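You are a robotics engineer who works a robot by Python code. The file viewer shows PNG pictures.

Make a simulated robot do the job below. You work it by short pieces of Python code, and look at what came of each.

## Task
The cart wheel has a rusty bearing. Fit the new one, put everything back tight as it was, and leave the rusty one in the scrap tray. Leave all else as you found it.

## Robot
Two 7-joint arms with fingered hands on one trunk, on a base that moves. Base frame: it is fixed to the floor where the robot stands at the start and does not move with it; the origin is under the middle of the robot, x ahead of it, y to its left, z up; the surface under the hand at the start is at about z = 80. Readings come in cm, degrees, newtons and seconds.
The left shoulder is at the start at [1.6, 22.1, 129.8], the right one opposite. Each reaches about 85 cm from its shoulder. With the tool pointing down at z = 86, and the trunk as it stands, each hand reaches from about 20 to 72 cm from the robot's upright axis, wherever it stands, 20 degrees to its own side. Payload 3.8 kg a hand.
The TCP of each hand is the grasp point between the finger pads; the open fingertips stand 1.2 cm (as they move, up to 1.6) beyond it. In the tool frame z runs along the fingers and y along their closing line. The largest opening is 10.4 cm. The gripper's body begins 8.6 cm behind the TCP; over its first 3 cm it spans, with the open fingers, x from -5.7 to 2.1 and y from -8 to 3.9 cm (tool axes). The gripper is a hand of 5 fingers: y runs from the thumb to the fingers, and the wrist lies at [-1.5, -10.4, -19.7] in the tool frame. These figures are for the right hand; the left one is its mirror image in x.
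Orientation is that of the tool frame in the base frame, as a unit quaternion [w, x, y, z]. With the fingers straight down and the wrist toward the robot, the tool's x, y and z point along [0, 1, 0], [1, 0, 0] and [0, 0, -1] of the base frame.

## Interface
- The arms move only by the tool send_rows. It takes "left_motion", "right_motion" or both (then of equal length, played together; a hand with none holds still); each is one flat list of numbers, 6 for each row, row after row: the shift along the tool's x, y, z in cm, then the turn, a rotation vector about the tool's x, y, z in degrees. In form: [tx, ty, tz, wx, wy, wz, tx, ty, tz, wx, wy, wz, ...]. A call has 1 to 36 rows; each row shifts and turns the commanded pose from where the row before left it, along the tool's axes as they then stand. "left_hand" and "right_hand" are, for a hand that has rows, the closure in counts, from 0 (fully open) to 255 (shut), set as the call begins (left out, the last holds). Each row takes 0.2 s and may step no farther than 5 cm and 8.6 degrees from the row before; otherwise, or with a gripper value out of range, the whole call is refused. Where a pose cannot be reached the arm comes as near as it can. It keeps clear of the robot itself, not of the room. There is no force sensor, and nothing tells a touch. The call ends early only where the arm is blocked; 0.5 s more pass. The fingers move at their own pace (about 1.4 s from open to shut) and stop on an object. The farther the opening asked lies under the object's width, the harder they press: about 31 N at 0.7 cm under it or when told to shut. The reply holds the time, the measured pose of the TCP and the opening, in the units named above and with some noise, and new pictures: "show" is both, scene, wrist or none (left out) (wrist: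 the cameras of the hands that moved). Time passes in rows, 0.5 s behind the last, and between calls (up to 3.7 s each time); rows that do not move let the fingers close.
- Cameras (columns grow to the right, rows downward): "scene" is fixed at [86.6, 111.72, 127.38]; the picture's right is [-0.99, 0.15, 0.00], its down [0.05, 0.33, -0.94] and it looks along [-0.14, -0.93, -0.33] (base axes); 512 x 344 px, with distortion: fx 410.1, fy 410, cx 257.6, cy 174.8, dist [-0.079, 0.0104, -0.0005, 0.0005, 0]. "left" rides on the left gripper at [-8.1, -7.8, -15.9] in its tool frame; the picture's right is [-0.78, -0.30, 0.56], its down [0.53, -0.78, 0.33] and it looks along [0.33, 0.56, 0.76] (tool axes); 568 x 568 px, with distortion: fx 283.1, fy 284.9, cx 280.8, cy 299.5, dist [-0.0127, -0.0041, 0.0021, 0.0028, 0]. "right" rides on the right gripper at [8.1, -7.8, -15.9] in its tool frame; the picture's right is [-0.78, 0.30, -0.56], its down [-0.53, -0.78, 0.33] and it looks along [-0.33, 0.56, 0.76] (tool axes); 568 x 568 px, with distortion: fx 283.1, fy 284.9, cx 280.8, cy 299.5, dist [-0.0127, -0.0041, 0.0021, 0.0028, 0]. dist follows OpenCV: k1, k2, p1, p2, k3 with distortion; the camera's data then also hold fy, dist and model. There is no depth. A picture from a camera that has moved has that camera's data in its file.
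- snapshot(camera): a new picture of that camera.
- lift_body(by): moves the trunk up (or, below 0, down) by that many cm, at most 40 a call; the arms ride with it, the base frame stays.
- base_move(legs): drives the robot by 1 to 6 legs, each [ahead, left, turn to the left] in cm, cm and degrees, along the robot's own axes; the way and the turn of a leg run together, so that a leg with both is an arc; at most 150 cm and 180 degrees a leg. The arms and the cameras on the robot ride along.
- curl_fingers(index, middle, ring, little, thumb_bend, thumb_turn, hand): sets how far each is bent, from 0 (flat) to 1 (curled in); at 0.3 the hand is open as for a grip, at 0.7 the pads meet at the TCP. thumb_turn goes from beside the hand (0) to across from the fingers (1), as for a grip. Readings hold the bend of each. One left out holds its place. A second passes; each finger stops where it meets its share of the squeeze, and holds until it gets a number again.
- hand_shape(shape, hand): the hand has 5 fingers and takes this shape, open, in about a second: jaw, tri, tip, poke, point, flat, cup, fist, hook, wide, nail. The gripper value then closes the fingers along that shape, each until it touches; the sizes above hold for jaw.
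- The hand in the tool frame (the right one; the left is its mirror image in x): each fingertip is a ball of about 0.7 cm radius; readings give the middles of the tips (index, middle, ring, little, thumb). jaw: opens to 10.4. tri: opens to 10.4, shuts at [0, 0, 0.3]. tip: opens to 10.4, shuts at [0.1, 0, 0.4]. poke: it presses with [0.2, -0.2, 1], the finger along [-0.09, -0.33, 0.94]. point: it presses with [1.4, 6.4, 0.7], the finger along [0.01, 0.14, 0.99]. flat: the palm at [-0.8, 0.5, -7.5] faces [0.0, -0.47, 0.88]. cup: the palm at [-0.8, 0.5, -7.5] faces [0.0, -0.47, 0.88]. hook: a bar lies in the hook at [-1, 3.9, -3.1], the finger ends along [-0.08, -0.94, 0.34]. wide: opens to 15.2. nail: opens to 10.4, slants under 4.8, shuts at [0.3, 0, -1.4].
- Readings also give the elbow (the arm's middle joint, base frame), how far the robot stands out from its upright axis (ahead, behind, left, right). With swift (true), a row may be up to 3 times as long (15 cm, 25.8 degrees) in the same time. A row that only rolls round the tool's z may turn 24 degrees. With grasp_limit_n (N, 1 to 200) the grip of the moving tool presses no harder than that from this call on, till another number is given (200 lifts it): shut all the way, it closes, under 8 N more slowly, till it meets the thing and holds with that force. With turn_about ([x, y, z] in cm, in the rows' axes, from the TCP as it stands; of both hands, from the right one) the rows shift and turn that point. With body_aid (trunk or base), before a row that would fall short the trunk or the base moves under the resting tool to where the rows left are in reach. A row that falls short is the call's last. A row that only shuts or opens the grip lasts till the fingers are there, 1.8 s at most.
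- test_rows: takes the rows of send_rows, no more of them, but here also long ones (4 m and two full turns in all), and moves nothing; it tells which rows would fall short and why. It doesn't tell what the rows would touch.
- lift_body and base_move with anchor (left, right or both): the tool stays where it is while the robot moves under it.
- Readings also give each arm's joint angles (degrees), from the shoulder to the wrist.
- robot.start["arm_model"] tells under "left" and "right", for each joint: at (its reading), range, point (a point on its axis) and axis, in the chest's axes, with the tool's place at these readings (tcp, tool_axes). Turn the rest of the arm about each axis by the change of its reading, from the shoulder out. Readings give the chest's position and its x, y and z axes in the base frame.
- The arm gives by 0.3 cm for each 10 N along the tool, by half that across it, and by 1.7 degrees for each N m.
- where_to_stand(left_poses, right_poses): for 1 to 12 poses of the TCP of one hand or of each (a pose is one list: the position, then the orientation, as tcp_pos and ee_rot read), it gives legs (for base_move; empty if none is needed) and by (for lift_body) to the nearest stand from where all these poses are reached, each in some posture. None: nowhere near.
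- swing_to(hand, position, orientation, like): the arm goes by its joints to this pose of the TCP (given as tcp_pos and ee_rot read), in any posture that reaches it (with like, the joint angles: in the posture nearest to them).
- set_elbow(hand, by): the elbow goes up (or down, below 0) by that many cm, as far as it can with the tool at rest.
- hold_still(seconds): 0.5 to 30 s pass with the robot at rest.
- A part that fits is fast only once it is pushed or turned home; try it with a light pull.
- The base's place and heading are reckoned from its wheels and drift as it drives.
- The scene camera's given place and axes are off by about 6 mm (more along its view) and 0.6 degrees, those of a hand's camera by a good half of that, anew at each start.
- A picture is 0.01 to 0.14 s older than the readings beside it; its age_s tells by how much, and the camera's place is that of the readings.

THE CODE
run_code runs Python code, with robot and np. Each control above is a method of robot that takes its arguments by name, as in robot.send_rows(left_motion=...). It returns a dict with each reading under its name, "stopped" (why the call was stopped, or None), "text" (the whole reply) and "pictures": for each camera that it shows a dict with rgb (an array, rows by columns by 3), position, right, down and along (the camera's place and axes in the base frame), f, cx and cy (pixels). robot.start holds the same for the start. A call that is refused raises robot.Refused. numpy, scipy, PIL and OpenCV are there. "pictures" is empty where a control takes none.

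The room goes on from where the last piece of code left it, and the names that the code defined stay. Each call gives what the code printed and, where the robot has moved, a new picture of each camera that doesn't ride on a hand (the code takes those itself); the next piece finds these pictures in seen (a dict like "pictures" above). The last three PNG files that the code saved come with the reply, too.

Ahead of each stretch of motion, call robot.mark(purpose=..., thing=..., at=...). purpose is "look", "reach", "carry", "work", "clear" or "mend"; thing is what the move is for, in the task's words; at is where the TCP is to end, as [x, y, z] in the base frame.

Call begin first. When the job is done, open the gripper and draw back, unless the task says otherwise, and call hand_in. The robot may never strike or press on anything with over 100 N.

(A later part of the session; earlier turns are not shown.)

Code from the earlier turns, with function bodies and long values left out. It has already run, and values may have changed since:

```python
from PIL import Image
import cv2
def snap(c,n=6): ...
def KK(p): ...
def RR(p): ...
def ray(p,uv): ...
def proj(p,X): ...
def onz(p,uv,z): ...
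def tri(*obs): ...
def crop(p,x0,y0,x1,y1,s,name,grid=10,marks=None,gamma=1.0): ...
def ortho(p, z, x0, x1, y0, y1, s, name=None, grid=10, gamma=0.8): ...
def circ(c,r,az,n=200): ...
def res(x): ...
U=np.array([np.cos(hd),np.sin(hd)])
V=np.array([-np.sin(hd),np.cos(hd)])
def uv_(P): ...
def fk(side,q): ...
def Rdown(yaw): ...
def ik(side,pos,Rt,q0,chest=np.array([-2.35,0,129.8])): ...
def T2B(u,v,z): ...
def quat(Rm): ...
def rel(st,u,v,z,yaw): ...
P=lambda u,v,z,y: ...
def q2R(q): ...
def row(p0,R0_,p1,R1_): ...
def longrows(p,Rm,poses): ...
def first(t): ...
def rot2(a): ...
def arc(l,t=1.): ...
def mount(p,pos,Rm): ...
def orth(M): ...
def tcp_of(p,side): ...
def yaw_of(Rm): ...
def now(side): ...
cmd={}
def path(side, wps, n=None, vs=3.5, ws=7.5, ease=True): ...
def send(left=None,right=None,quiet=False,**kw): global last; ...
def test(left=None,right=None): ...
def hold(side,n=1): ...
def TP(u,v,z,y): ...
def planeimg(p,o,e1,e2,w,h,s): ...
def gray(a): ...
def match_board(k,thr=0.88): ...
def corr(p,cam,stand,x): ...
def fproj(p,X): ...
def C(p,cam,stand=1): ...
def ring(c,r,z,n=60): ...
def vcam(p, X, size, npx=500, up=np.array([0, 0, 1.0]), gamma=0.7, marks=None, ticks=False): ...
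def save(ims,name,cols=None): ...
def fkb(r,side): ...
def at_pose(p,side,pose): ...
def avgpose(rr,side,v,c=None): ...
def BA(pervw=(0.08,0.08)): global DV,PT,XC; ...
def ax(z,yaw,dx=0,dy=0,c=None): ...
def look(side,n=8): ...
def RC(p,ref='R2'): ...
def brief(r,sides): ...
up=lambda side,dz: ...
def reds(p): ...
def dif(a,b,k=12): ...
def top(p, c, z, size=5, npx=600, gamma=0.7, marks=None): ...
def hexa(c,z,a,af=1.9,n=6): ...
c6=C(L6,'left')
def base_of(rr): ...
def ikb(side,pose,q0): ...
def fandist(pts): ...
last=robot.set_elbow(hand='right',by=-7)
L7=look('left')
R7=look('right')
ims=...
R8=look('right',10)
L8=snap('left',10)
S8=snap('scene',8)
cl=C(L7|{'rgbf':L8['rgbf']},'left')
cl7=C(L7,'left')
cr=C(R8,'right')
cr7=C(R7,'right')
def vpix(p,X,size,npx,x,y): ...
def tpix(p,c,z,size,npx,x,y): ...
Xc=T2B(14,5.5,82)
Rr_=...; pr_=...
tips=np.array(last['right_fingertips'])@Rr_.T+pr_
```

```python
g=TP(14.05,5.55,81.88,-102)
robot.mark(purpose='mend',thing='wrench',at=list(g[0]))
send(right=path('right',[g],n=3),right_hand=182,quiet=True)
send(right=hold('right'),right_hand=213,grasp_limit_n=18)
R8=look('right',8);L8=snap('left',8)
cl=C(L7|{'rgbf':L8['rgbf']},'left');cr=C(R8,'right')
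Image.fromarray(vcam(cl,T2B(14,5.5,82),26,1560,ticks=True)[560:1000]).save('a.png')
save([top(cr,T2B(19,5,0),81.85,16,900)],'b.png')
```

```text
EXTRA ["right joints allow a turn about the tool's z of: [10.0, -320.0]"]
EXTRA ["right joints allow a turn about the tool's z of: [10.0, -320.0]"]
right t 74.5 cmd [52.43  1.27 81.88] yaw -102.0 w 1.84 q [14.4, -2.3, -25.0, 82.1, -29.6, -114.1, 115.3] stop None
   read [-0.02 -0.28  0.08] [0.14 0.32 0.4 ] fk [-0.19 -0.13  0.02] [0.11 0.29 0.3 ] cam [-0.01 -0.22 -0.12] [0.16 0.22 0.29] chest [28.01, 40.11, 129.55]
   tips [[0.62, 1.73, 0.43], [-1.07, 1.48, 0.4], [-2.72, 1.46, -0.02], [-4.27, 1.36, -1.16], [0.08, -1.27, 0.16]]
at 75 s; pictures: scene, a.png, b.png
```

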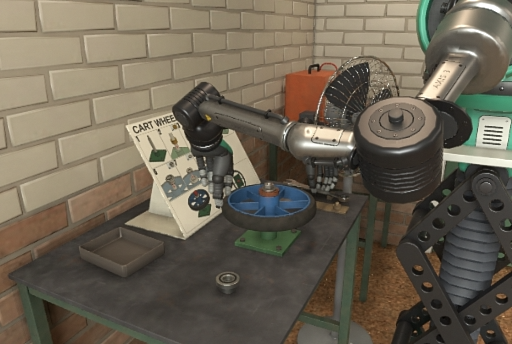

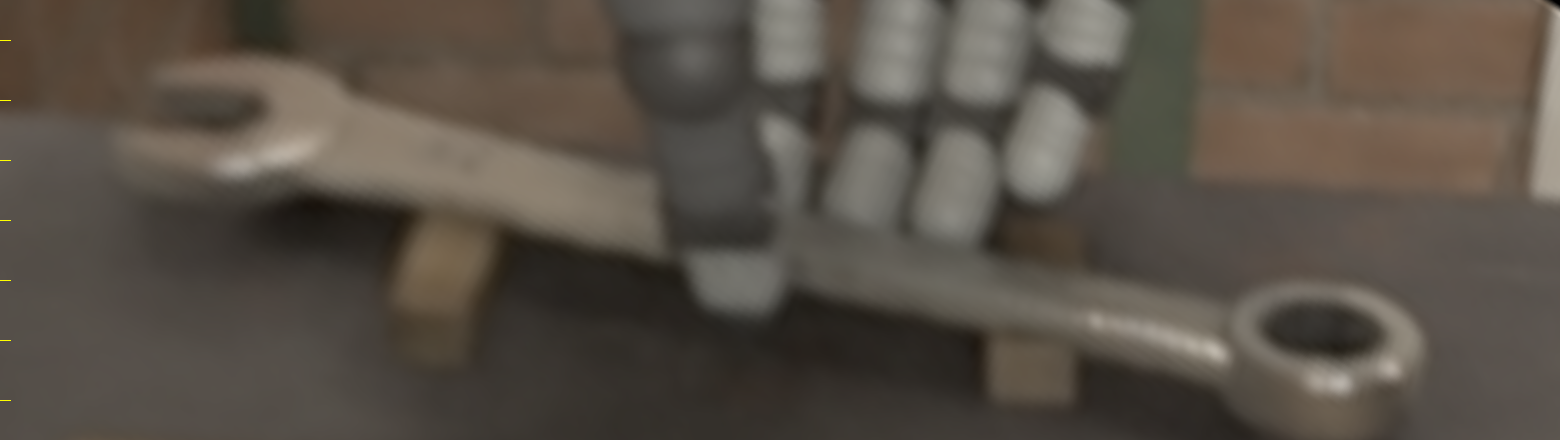

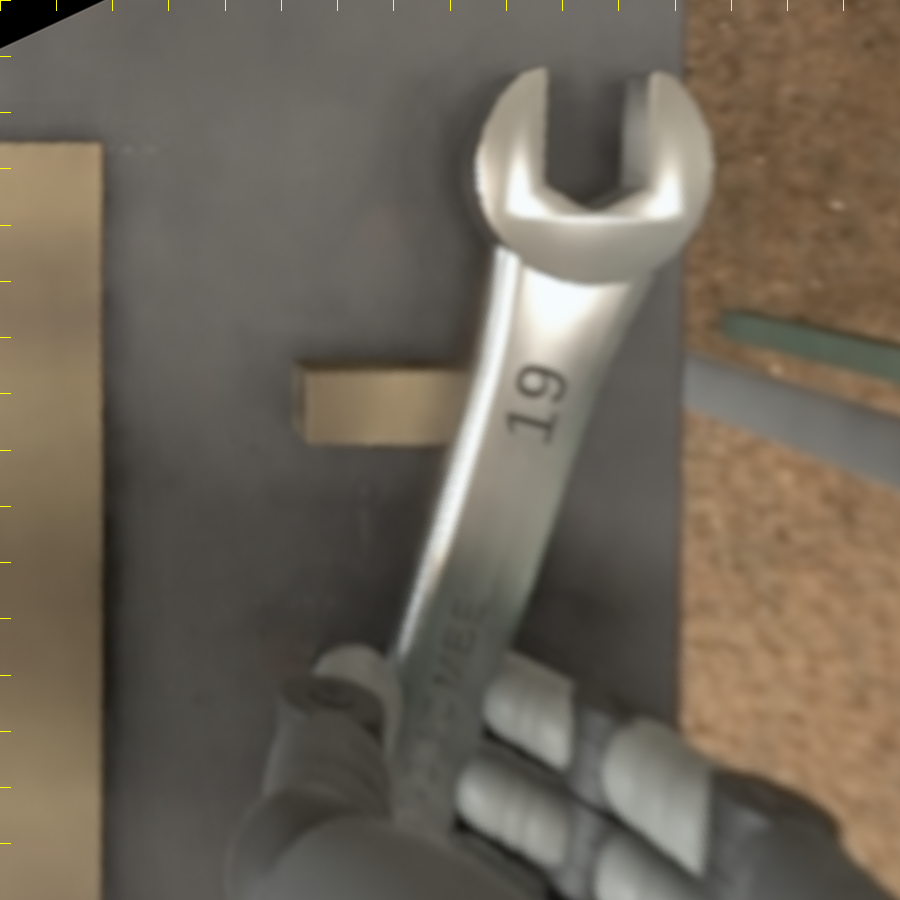

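```python
robot.mark(purpose='carry',thing='wrench',at=list(TP(14,26,95,-10)[0]))
def send(left=None,right=None,quiet=False,**kw):
    global last
    a={}
    for s,ps in(('left',left),('right',right)):
        if ps is not None: a[s+'_motion']=longrows(cmd[s][0],cmd[s][1],ps)
    r=robot.send_rows(**a,**kw);last=r
    for s,ps in(('left',left),('right',right)):
        if ps is not None: cmd[s]=(np.array(ps[-1][0],float),ps[-1][1])
    extra=[l for l in r['text'].split('\n') if not l.startswith(('left_','right_','time_s','trunk tr','robot x','stands out','chest ')) and 'joints allow' not in l]
    if extra or r['stopped']: print('EXTRA',extra,r['stopped'])
    if not quiet: brief(r,[s for s,ps in(('left',left),('right',right)) if ps is not None])
    return r
pR=path('right',[TP(14.05,5.6,82.6,-100),TP(14,6.3,85.5,-85)],n=7)
print(test(None,pR))
send(right=pR)
R9=look('right',8);L8=snap('left',8)
cl=C(L7|{'rgbf':L8['rgbf']},'left')
Image.fromarray(vcam(cl,T2B(14,6.3,85.5),26,1560,ticks=True)[460:1100]).save('a.png')
def intool(p,side,cx,cy,zt,size,npx=700,marks=None,gamma=0.7):
    # the picture laid on a plane of the tool frame: up = +y, right = -x
    q=corr(at_pose(p,side,(np.zeros(3),np.eye(3))),side,1,XC)
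    g=(npx/2-np.arange(npx))*size/npx;yy,xx=np.meshgrid(g,g,indexing='ij');P_=np.stack([cx+xx,cy+yy,np.full_like(xx,zt)],-1)
    uv=fproj(q,P_.reshape(-1,3)).reshape(npx,npx,2).astype(np.float32)
    im=((p['rgbf'].clip(0,255)/255)**gamma*255).astype(np.float32)
    o_=cv2.remap(im,uv[...,0],uv[...,1],cv2.INTER_CUBIC).clip(0,255).astype(np.uint8).copy()
    for i in range(-int(size/2),int(size/2)+1):
        k=int(npx/2+i*npx/size);cv2.line(o_,(k,0),(k,10),(255,255,0),1);cv2.line(o_,(0,k),(10,k),(255,255,0),1)
    if marks is not None:
        for m in marks: cv2.circle(o_,(int(round(npx/2-(m[0]-cx)*npx/size)),int(round(npx/2-(m[1]-cy)*npx/size))),1,(0,255,0),-1)
    return o_
save([intool(R8,'right',7,0,0.05,14,840),intool(R9,'right',7,0,0.05,14,840)],'b.png')
```

```text
every row is in reach
right t 76.6 cmd [52.82  1.92 85.5 ] yaw -85.0 w 1.49 q [11.5, 3.5, -30.6, 95.4, -28.8, -113.9, 101.7] stop None
   read [-0.16 -0.23  0.05] [0.03 0.11 0.23] fk [-0.31 -0.17  0.09] [-0.07 -0.09  0.08] cam [-0.18 -0.27 -0.05] [ 0.02 -0.12  0.2 ] chest [28.02, 40.11, 129.55]
   tips [[0.57, 1.59, 0.39], [-1.07, 1.48, 0.4], [-2.68, 1.58, -0.07], [-4.24, 1.82, -1.27], [0.03, -1.59, 0.27]]
at 77 s; pictures: scene, a.png, b.png
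```

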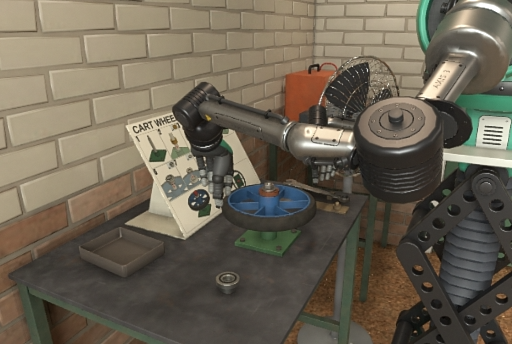

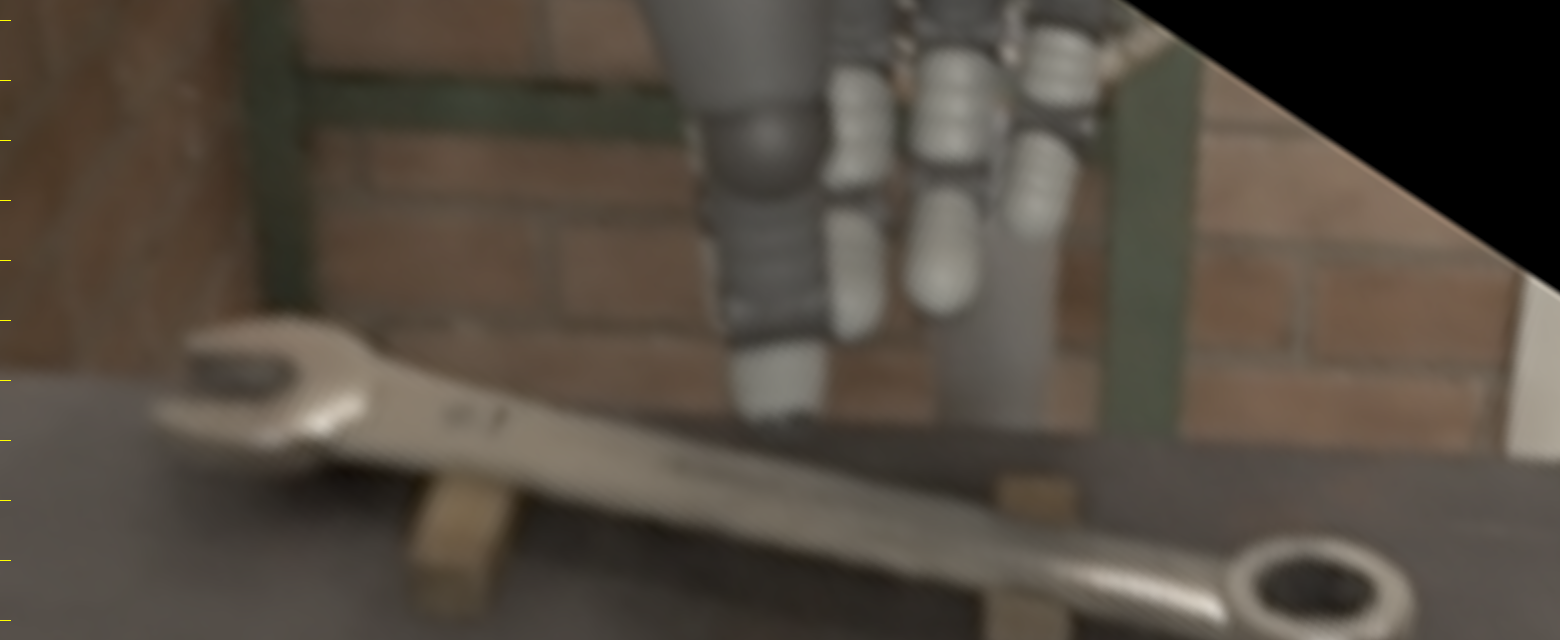

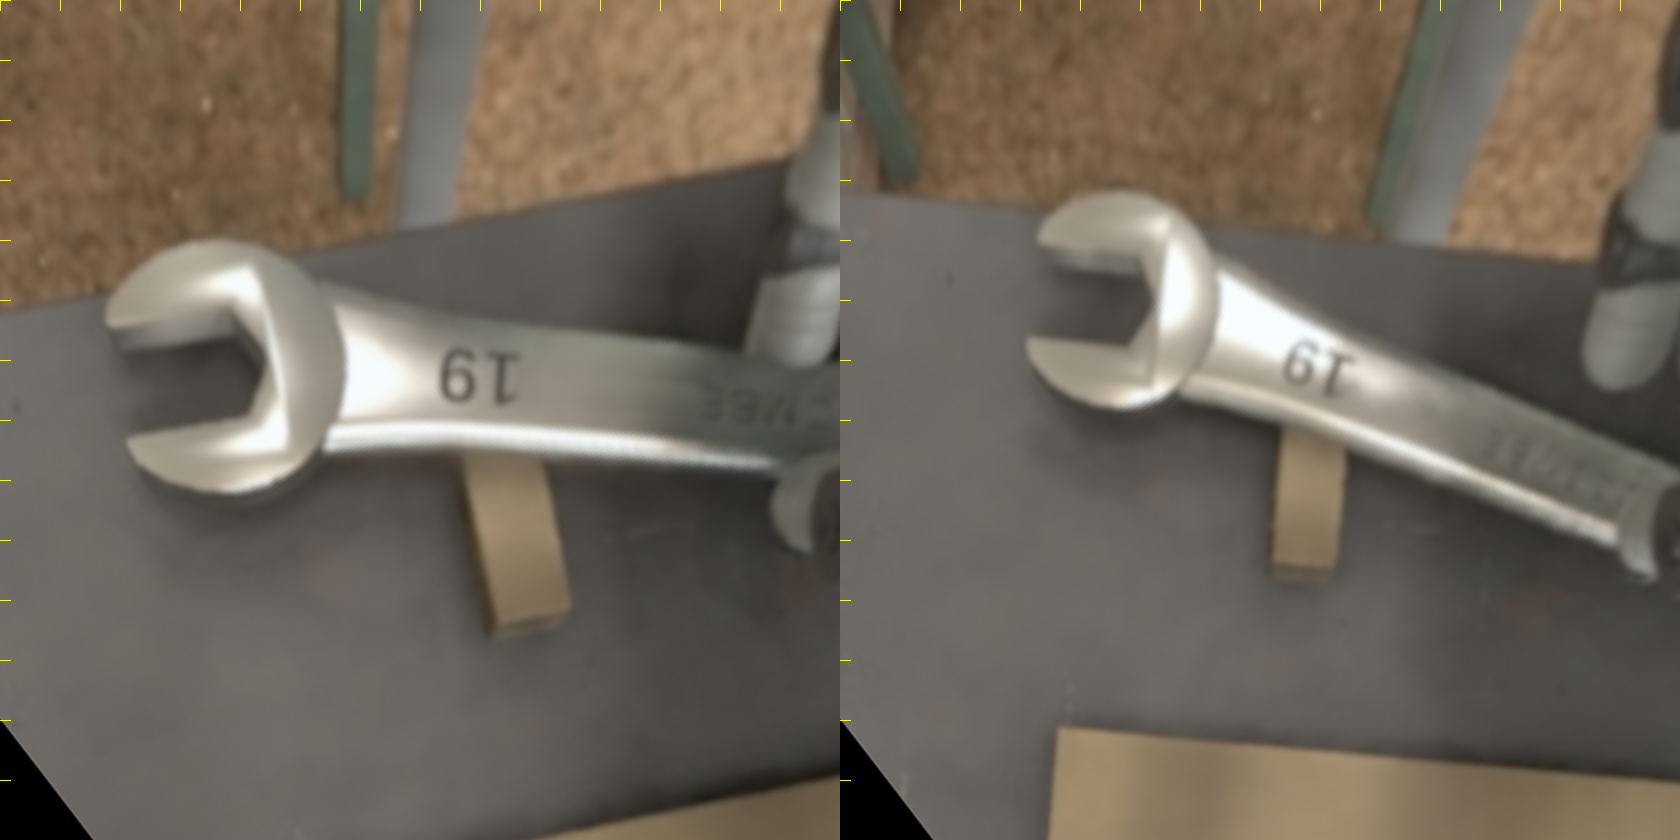

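```python
cr=C(R9,'right');save([top(cr,T2B(19,5,0),81.85,16,900)],'b.png')
print(uv_(avgpose(last,'right',R9|{k:robot.snapshot(camera='right')['pictures']['right'][k] for k in('position','right','down','along')},cmd['right'])[0]))
```

```text
[[13.95787525  6.07190537 85.52204822]]
at 77 s; pictures: b.png
```

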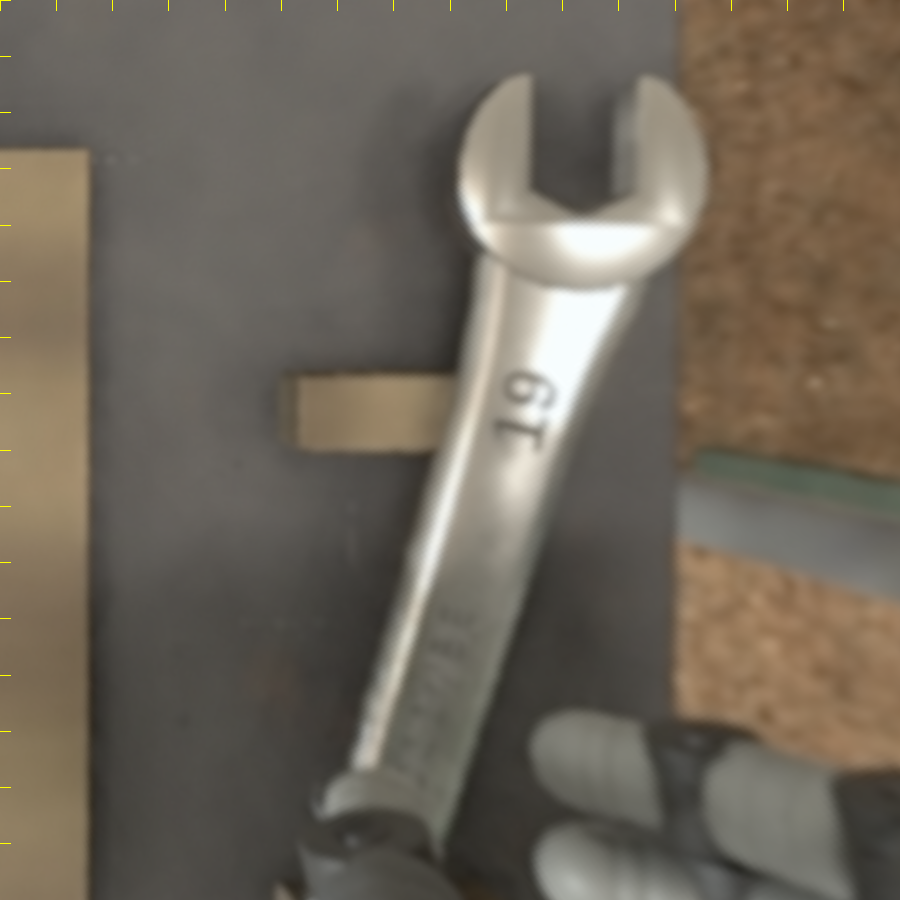

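```python
g=TP(15.8,5.2,81.68,-102)
pR=path('right',[TP(15.5,5.4,83.6,-99),g],n=7);print(test(None,pR))
robot.mark(purpose='mend',thing='wrench',at=list(g[0]))
send(right=pR,right_hand=172,quiet=True)
send(right=hold('right'),right_hand=220,grasp_limit_n=28)
R8=look('right',8);L8=snap('left',8)
cl=C(L7|{'rgbf':L8['rgbf']},'left');cr=C(R8,'right')
Image.fromarray(vcam(cl,T2B(14,5.5,82),26,1560,ticks=True)[500:1060]).save('a.png')
save([top(cr,T2B(19,5,0),81.85,16,840),intool(R8,'right',5,0,-0.15,14,840)],'b.png');print(last['right_bend'])
```

```text
every row is in reach
right t 79.7 cmd [ 5.368e+01 -1.000e-02  8.168e+01] yaw -102.0 w 1.65 q [18.1, -1.2, -26.2, 78.0, -26.2, -113.2, 116.8] stop None
   read [-0.2  -0.18  0.09] [0.09 0.21 0.4 ] fk [-0.21 -0.06  0.07] [0.09 0.1  0.37] cam [-0.08 -0.1   0.07] [0.16 0.1  0.43] chest [28.02, 40.11, 129.55]
   tips [[0.59, 1.58, 0.46], [-1.13, 1.51, 0.27], [-2.82, 1.3, 0.0], [-4.23, 1.32, -1.3], [0.04, -1.34, 0.23]]
[0.63, 0.65, 0.66, 0.67, 0.64, 1.0]
at 80 s; pictures: scene, a.png, b.png
```

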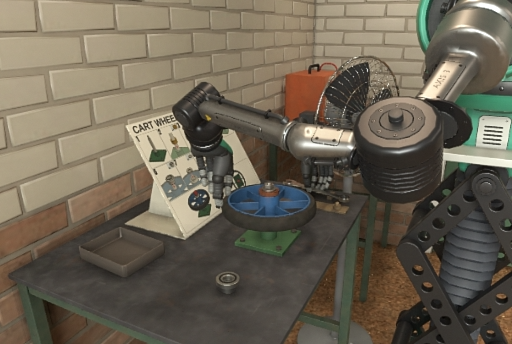

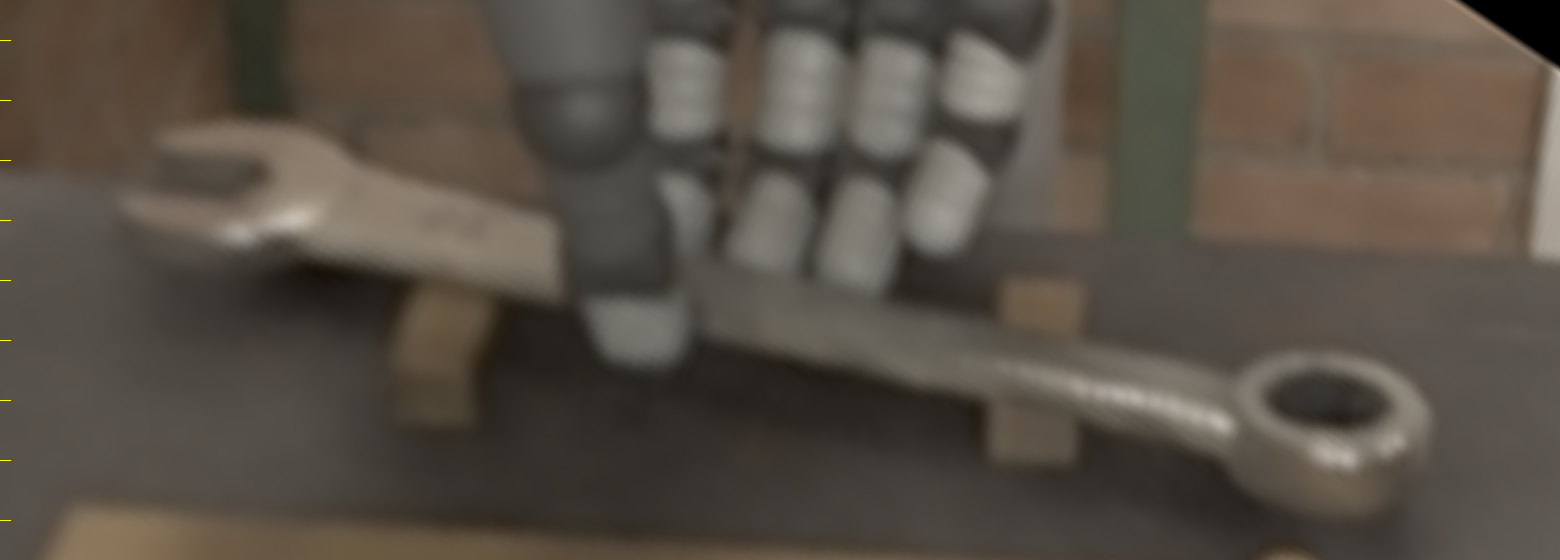

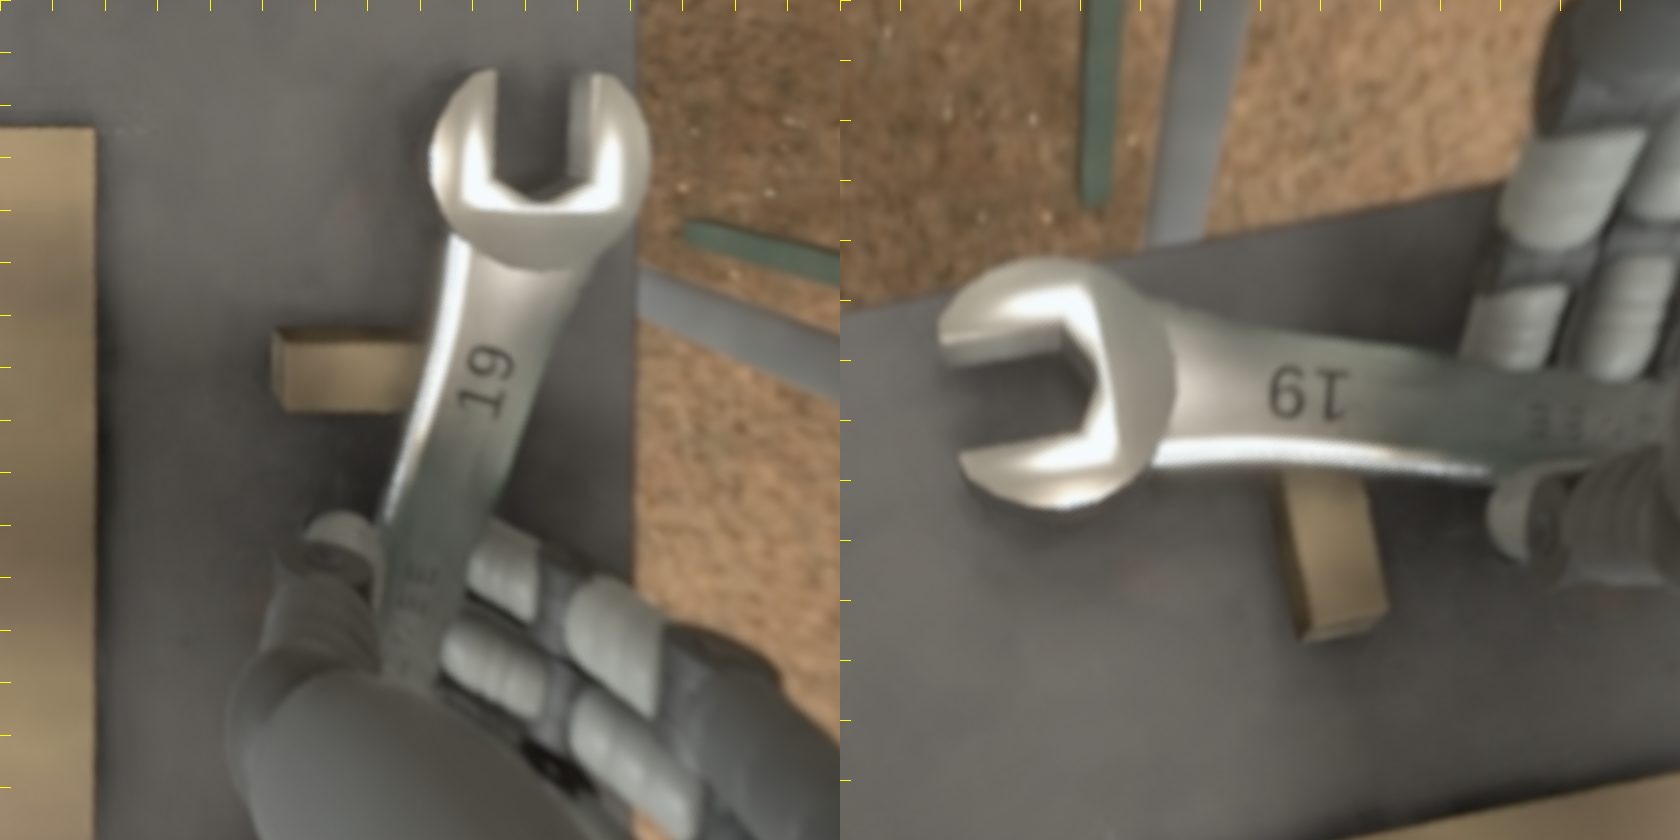

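```python
robot.mark(purpose='carry',thing='wrench',at=list(TP(15.8,5.2,82.5,-100)[0]))
send(right=path('right',[TP(15.8,5.2,82.5,-100)],n=3))
R9=look('right',8);L8=snap('left',8)
cl=C(L7|{'rgbf':L8['rgbf']},'left');cr=C(R9,'right')
Image.fromarray(vcam(cl,T2B(14,5.5,82),26,1560,ticks=True)[500:1060]).save('a.png')
save([intool(R8,'right',5,0,-0.15,14,840),intool(R9,'right',5,0,-0.15,14,840)],'b.png');print(last['right_bend'])
```

```text
right t 80.8 cmd [ 5.368e+01 -1.000e-02  8.250e+01] yaw -100.0 w 1.72 q [17.6, -0.4, -26.8, 80.4, -26.3, -113.9, 114.8] stop None
   read [-0.25 -0.11  0.1 ] [0.19 0.17 0.25] fk [-0.3  -0.09  0.01] [0.06 0.17 0.2 ] cam [-0.26 -0.19  0.05] [0.09 0.16 0.32] chest [28.03, 40.1, 129.55]
   tips [[0.58, 1.53, 0.39], [-1.18, 1.58, 0.31], [-2.66, 1.23, -0.01], [-4.23, 1.32, -1.3], [-0.1, -1.52, 0.23]]
[0.64, 0.64, 0.66, 0.68, 0.63, 1.0]
at 81 s; pictures: scene, a.png, b.png
```

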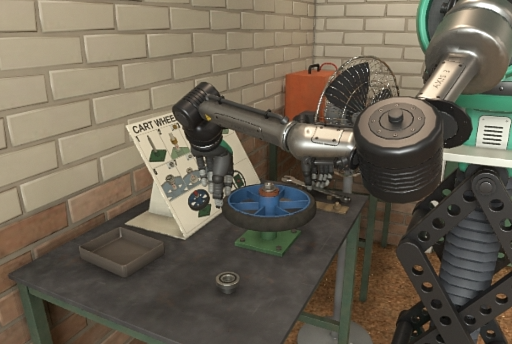

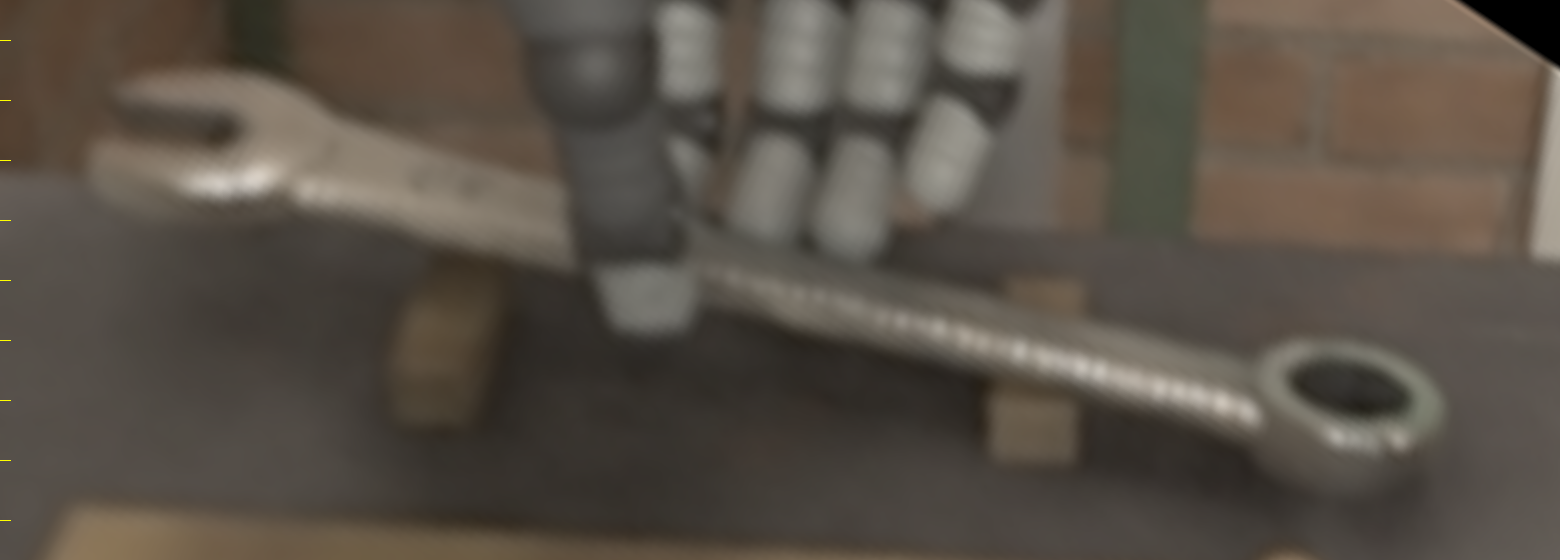

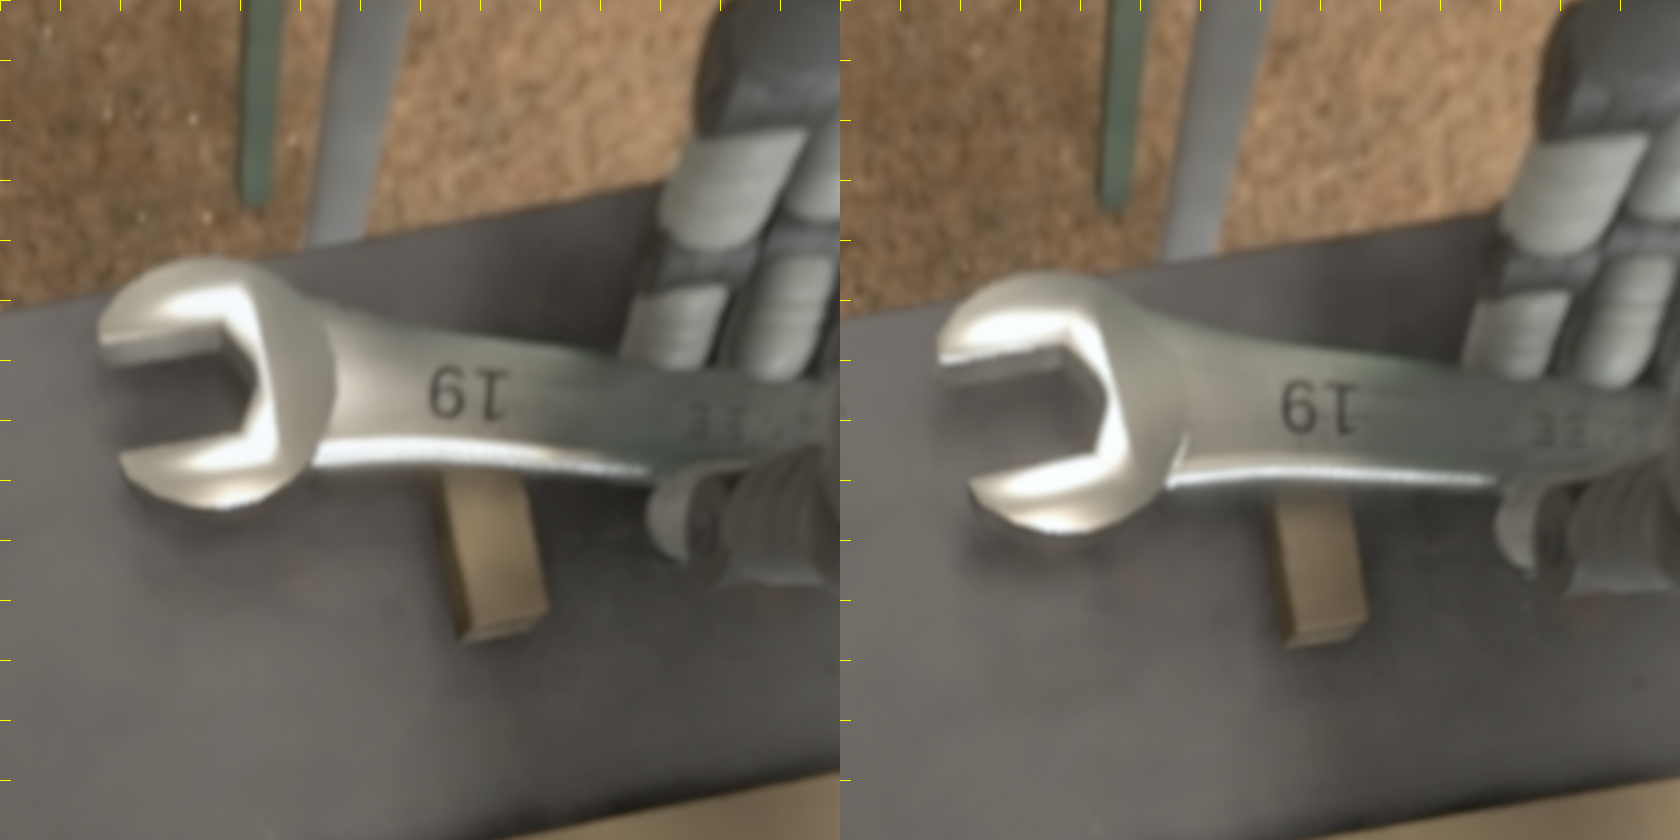

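```python
send(right=hold('right'),right_hand=228,quiet=True);print(last['right_grip_width'],last['right_fingertips'])
R8=look('right',4)
send(right=path('right',[TP(15.8,5.4,83.5,-94)],n=3))
R9=look('right',8);L8=snap('left',8)
cl=C(L7|{'rgbf':L8['rgbf']},'left');cr=C(R9,'right')
Image.fromarray(vcam(cl,T2B(14,5.5,82),26,1560,ticks=True)[500:1060]).save('a.png')
save([intool(R8,'right',5,0,-0.15,14,840),intool(R9,'right',5,0,-0.15,14,840)],'b.png');print(last['right_bend'])
```

```text
1.35 [[0.66, 1.49, 0.4], [-1.16, 1.47, 0.38], [-2.72, 1.17, -0.14], [-4.23, 1.19, -1.15], [0.04, -1.4, 0.25]]
right t 82.7 cmd [53.8   0.16 83.5 ] yaw -94.0 w 1.5 q [16.9, 2.2, -29.4, 84.6, -24.9, -113.6, 110.8] stop None
   read [-0.29 -0.18 -0.04] [ 0.18 -0.18  0.13] fk [-0.25 -0.19 -0.04] [ 0.12 -0.05  0.1 ] cam [ 0.1  -0.27 -0.03] [ 0.17 -0.11  0.23] chest [28.02, 40.08, 129.55]
   tips [[0.56, 1.5, 0.41], [-1.19, 1.54, 0.36], [-2.75, 0.95, 0.0], [-4.23, 1.19, -1.15], [0.01, -1.52, 0.17]]
[0.64, 0.64, 0.68, 0.68, 0.64, 1.0]
at 83 s; pictures: scene, a.png, b.png
```

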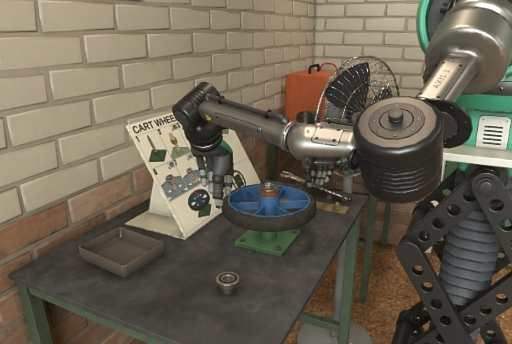

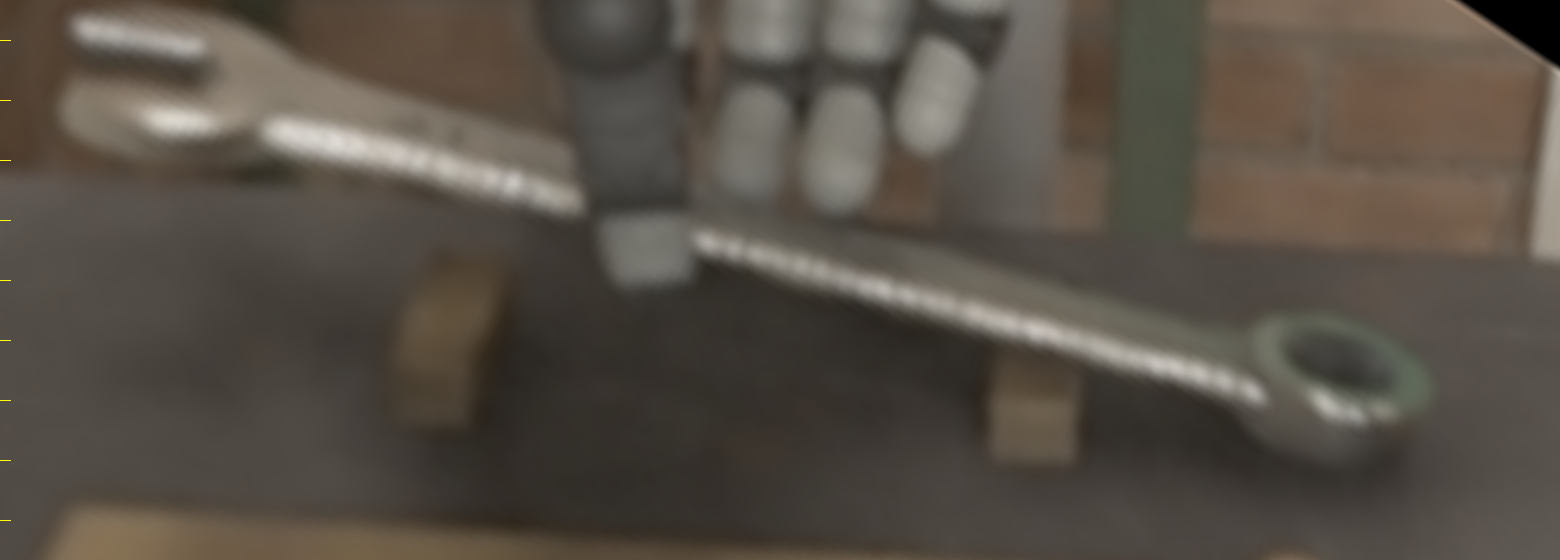

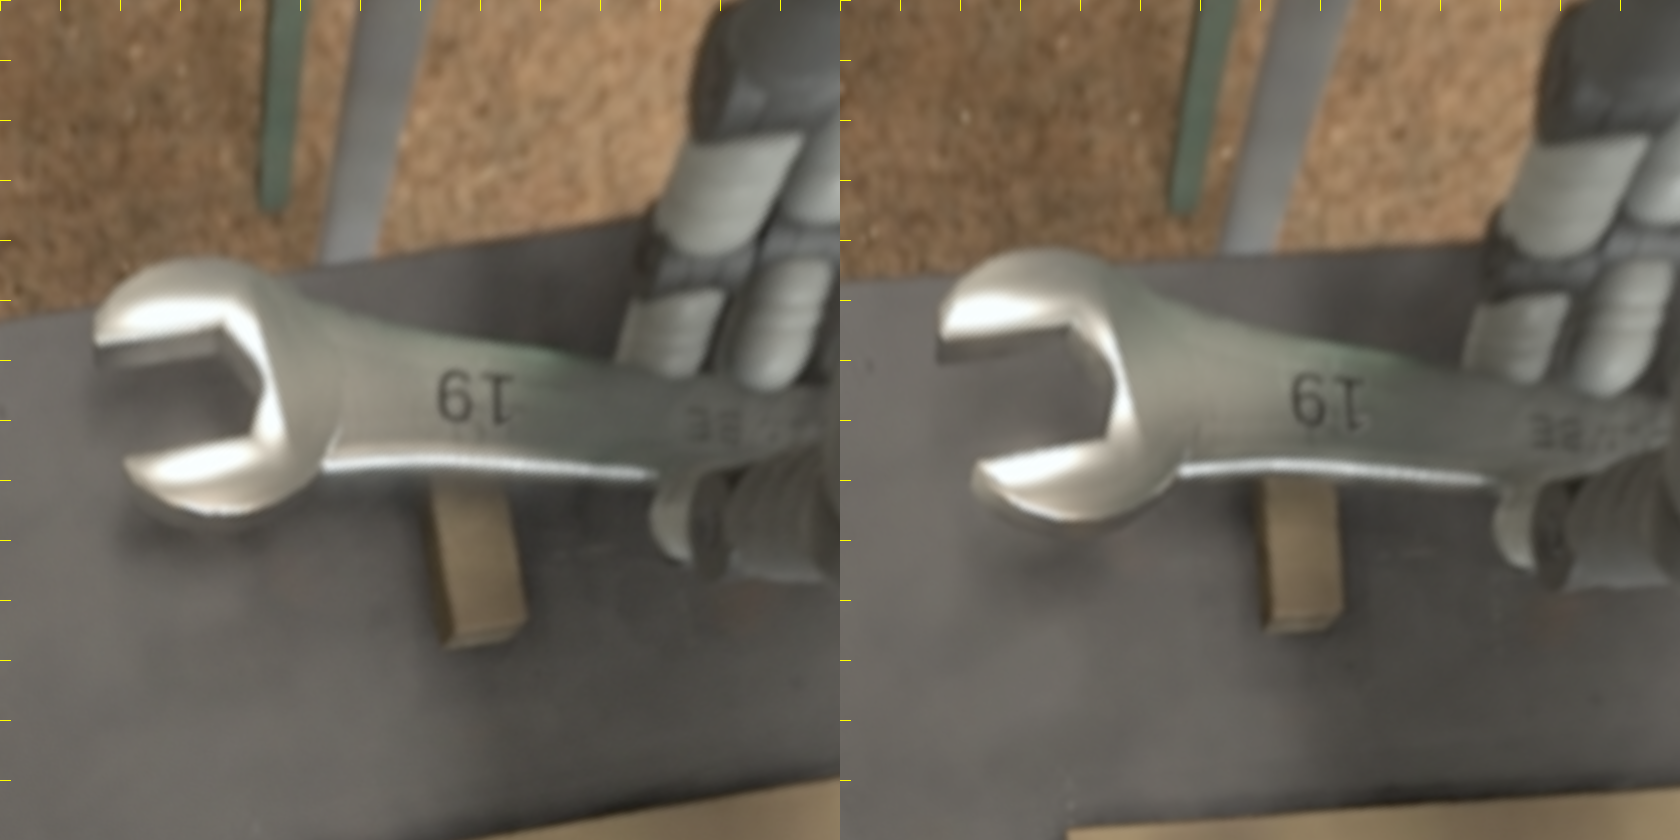

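```python
g=TP(15.8,5.55,81.72,-86)
robot.mark(purpose='mend',thing='wrench',at=list(g[0]))
send(right=path('right',[TP(15.8,5.55,82.9,-86),g],n=6),quiet=True)
send(right=hold('right'),right_hand=190,quiet=True)
last=robot.hand_shape(shape='tri',hand='right');brief(last,['right'])
R9=look('right',8);L8=snap('left',8)
cl=C(L7|{'rgbf':L8['rgbf']},'left');cr=C(R9,'right')
Image.fromarray(vcam(cl,T2B(14,5.5,82),26,1560,ticks=True)[500:1060]).save('a.png')
save([top(cr,T2B(19,5,0),81.85,16,900)],'b.png')
```

```text
right t 86.9 cmd [53.88  0.28 81.72] yaw -86.0 w 9.56 q [15.1, 4.3, -31.8, 85.0, -24.4, -108.1, 107.3] stop None
   read [-0.24 -0.25 -0.06] [-0.25 -0.05 -0.19] fk [-0.25 -0.21  0.16] [-0.06 -0.07 -0.07] cam [-0.04 -0.31 -0.16] [-0.02 -0.03  0.03] chest [27.96, 40.03, 129.75]
   tips [[0.93, 5.8, 0.25], [-0.9, 5.81, 0.36], [-2.47, -0.71, -5.22], [-3.67, -0.91, -5.77], [0.0, -5.89, 0.15]]
at 96 s; pictures: scene, a.png, b.png
```

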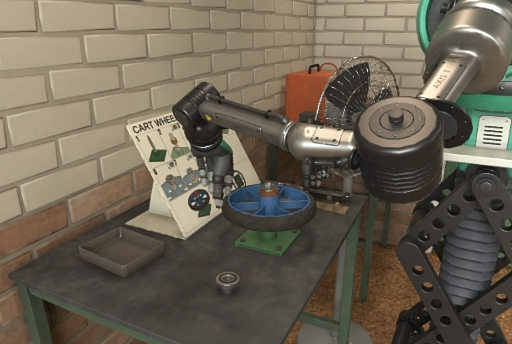

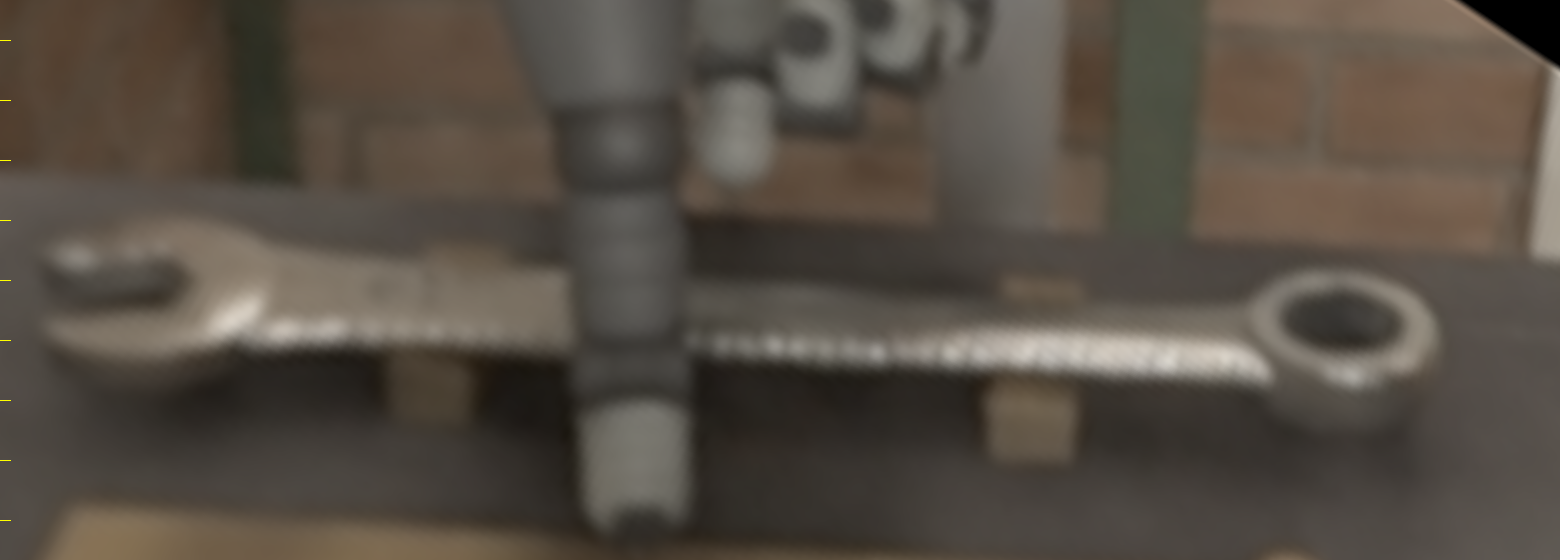

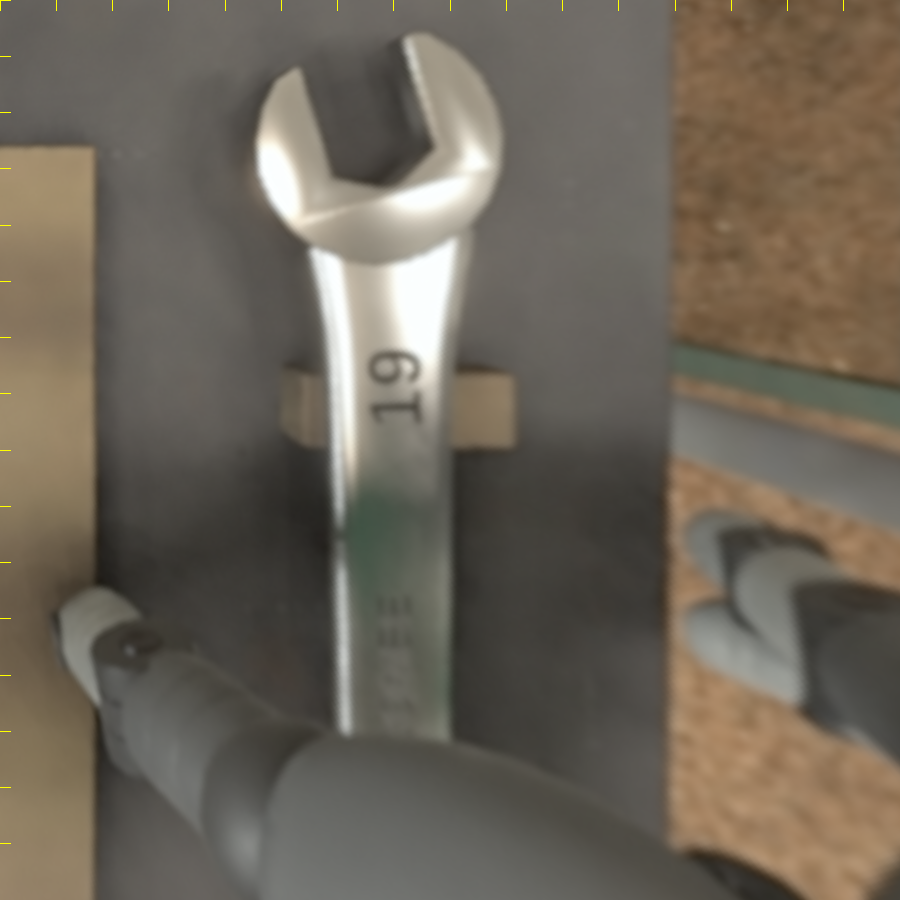

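```python
g=TP(15.3,6.2,81.72,-90)
robot.mark(purpose='reach',thing='wrench',at=list(g[0]))
send(right=path('right',[g],n=4),right_hand=175,quiet=True)
send(right=hold('right'),right_hand=226,grasp_limit_n=28)
R8=look('right',4)
robot.mark(purpose='carry',thing='wrench',at=list(TP(15.3,6.3,83.2,-88)[0]))
send(right=path('right',[TP(15.3,6.3,83.2,-88)],n=4))
R9=look('right',8);L8=snap('left',8)
cl=C(L7|{'rgbf':L8['rgbf']},'left');cr=C(R9,'right')
Image.fromarray(vcam(cl,T2B(14,5.5,82),26,1560,ticks=True)[500:1060]).save('a.png')
save([intool(R8,'right',5,0,-0.15,14,840),intool(R9,'right',5,0,-0.15,14,840)],'b.png');print(last['right_bend'])
```

```text
right t 99.6 cmd [53.83  1.1  81.72] yaw -90.0 w 1.6 q [15.0, 2.4, -31.3, 84.2, -25.5, -110.1, 110.2] stop None
   read [-0.1  -0.1   0.04] [-0.07 -0.22  0.33] fk [-0.26 -0.1   0.22] [-0.11 -0.15  0.21] cam [-0.22 -0.08 -0.1 ] [-0.07 -0.2   0.39] chest [27.97, 40.01, 129.75]
   tips [[0.96, 1.35, 0.38], [-0.85, 1.43, 0.29], [-2.51, -0.57, -6.44], [-3.75, -0.61, -7.03], [-0.08, -1.46, 0.13]]
right t 100.8 cmd [53.89  1.18 83.2 ] yaw -88.0 w 1.64 q [15.0, 3.2, -31.7, 87.3, -25.5, -111.6, 107.6] stop None
   read [-0.13 -0.14  0.13] [-0.03 -0.11  0.14] fk [-0.22 -0.22  0.23] [-0.09 -0.12  0.14] cam [-0.06 -0.18 -0.03] [-0.04 -0.15  0.22] chest [27.97, 40.01, 129.75]
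   tips [[0.96, 1.35, 0.38], [-0.79, 1.52, 0.36], [-2.44, -0.52, -6.64], [-3.63, -0.53, -7.15], [-0.08, -1.46, 0.13]]
[0.65, 0.64, 1.0, 1.0, 0.63, 1.0]
at 101 s; pictures: scene, a.png, b.png
```

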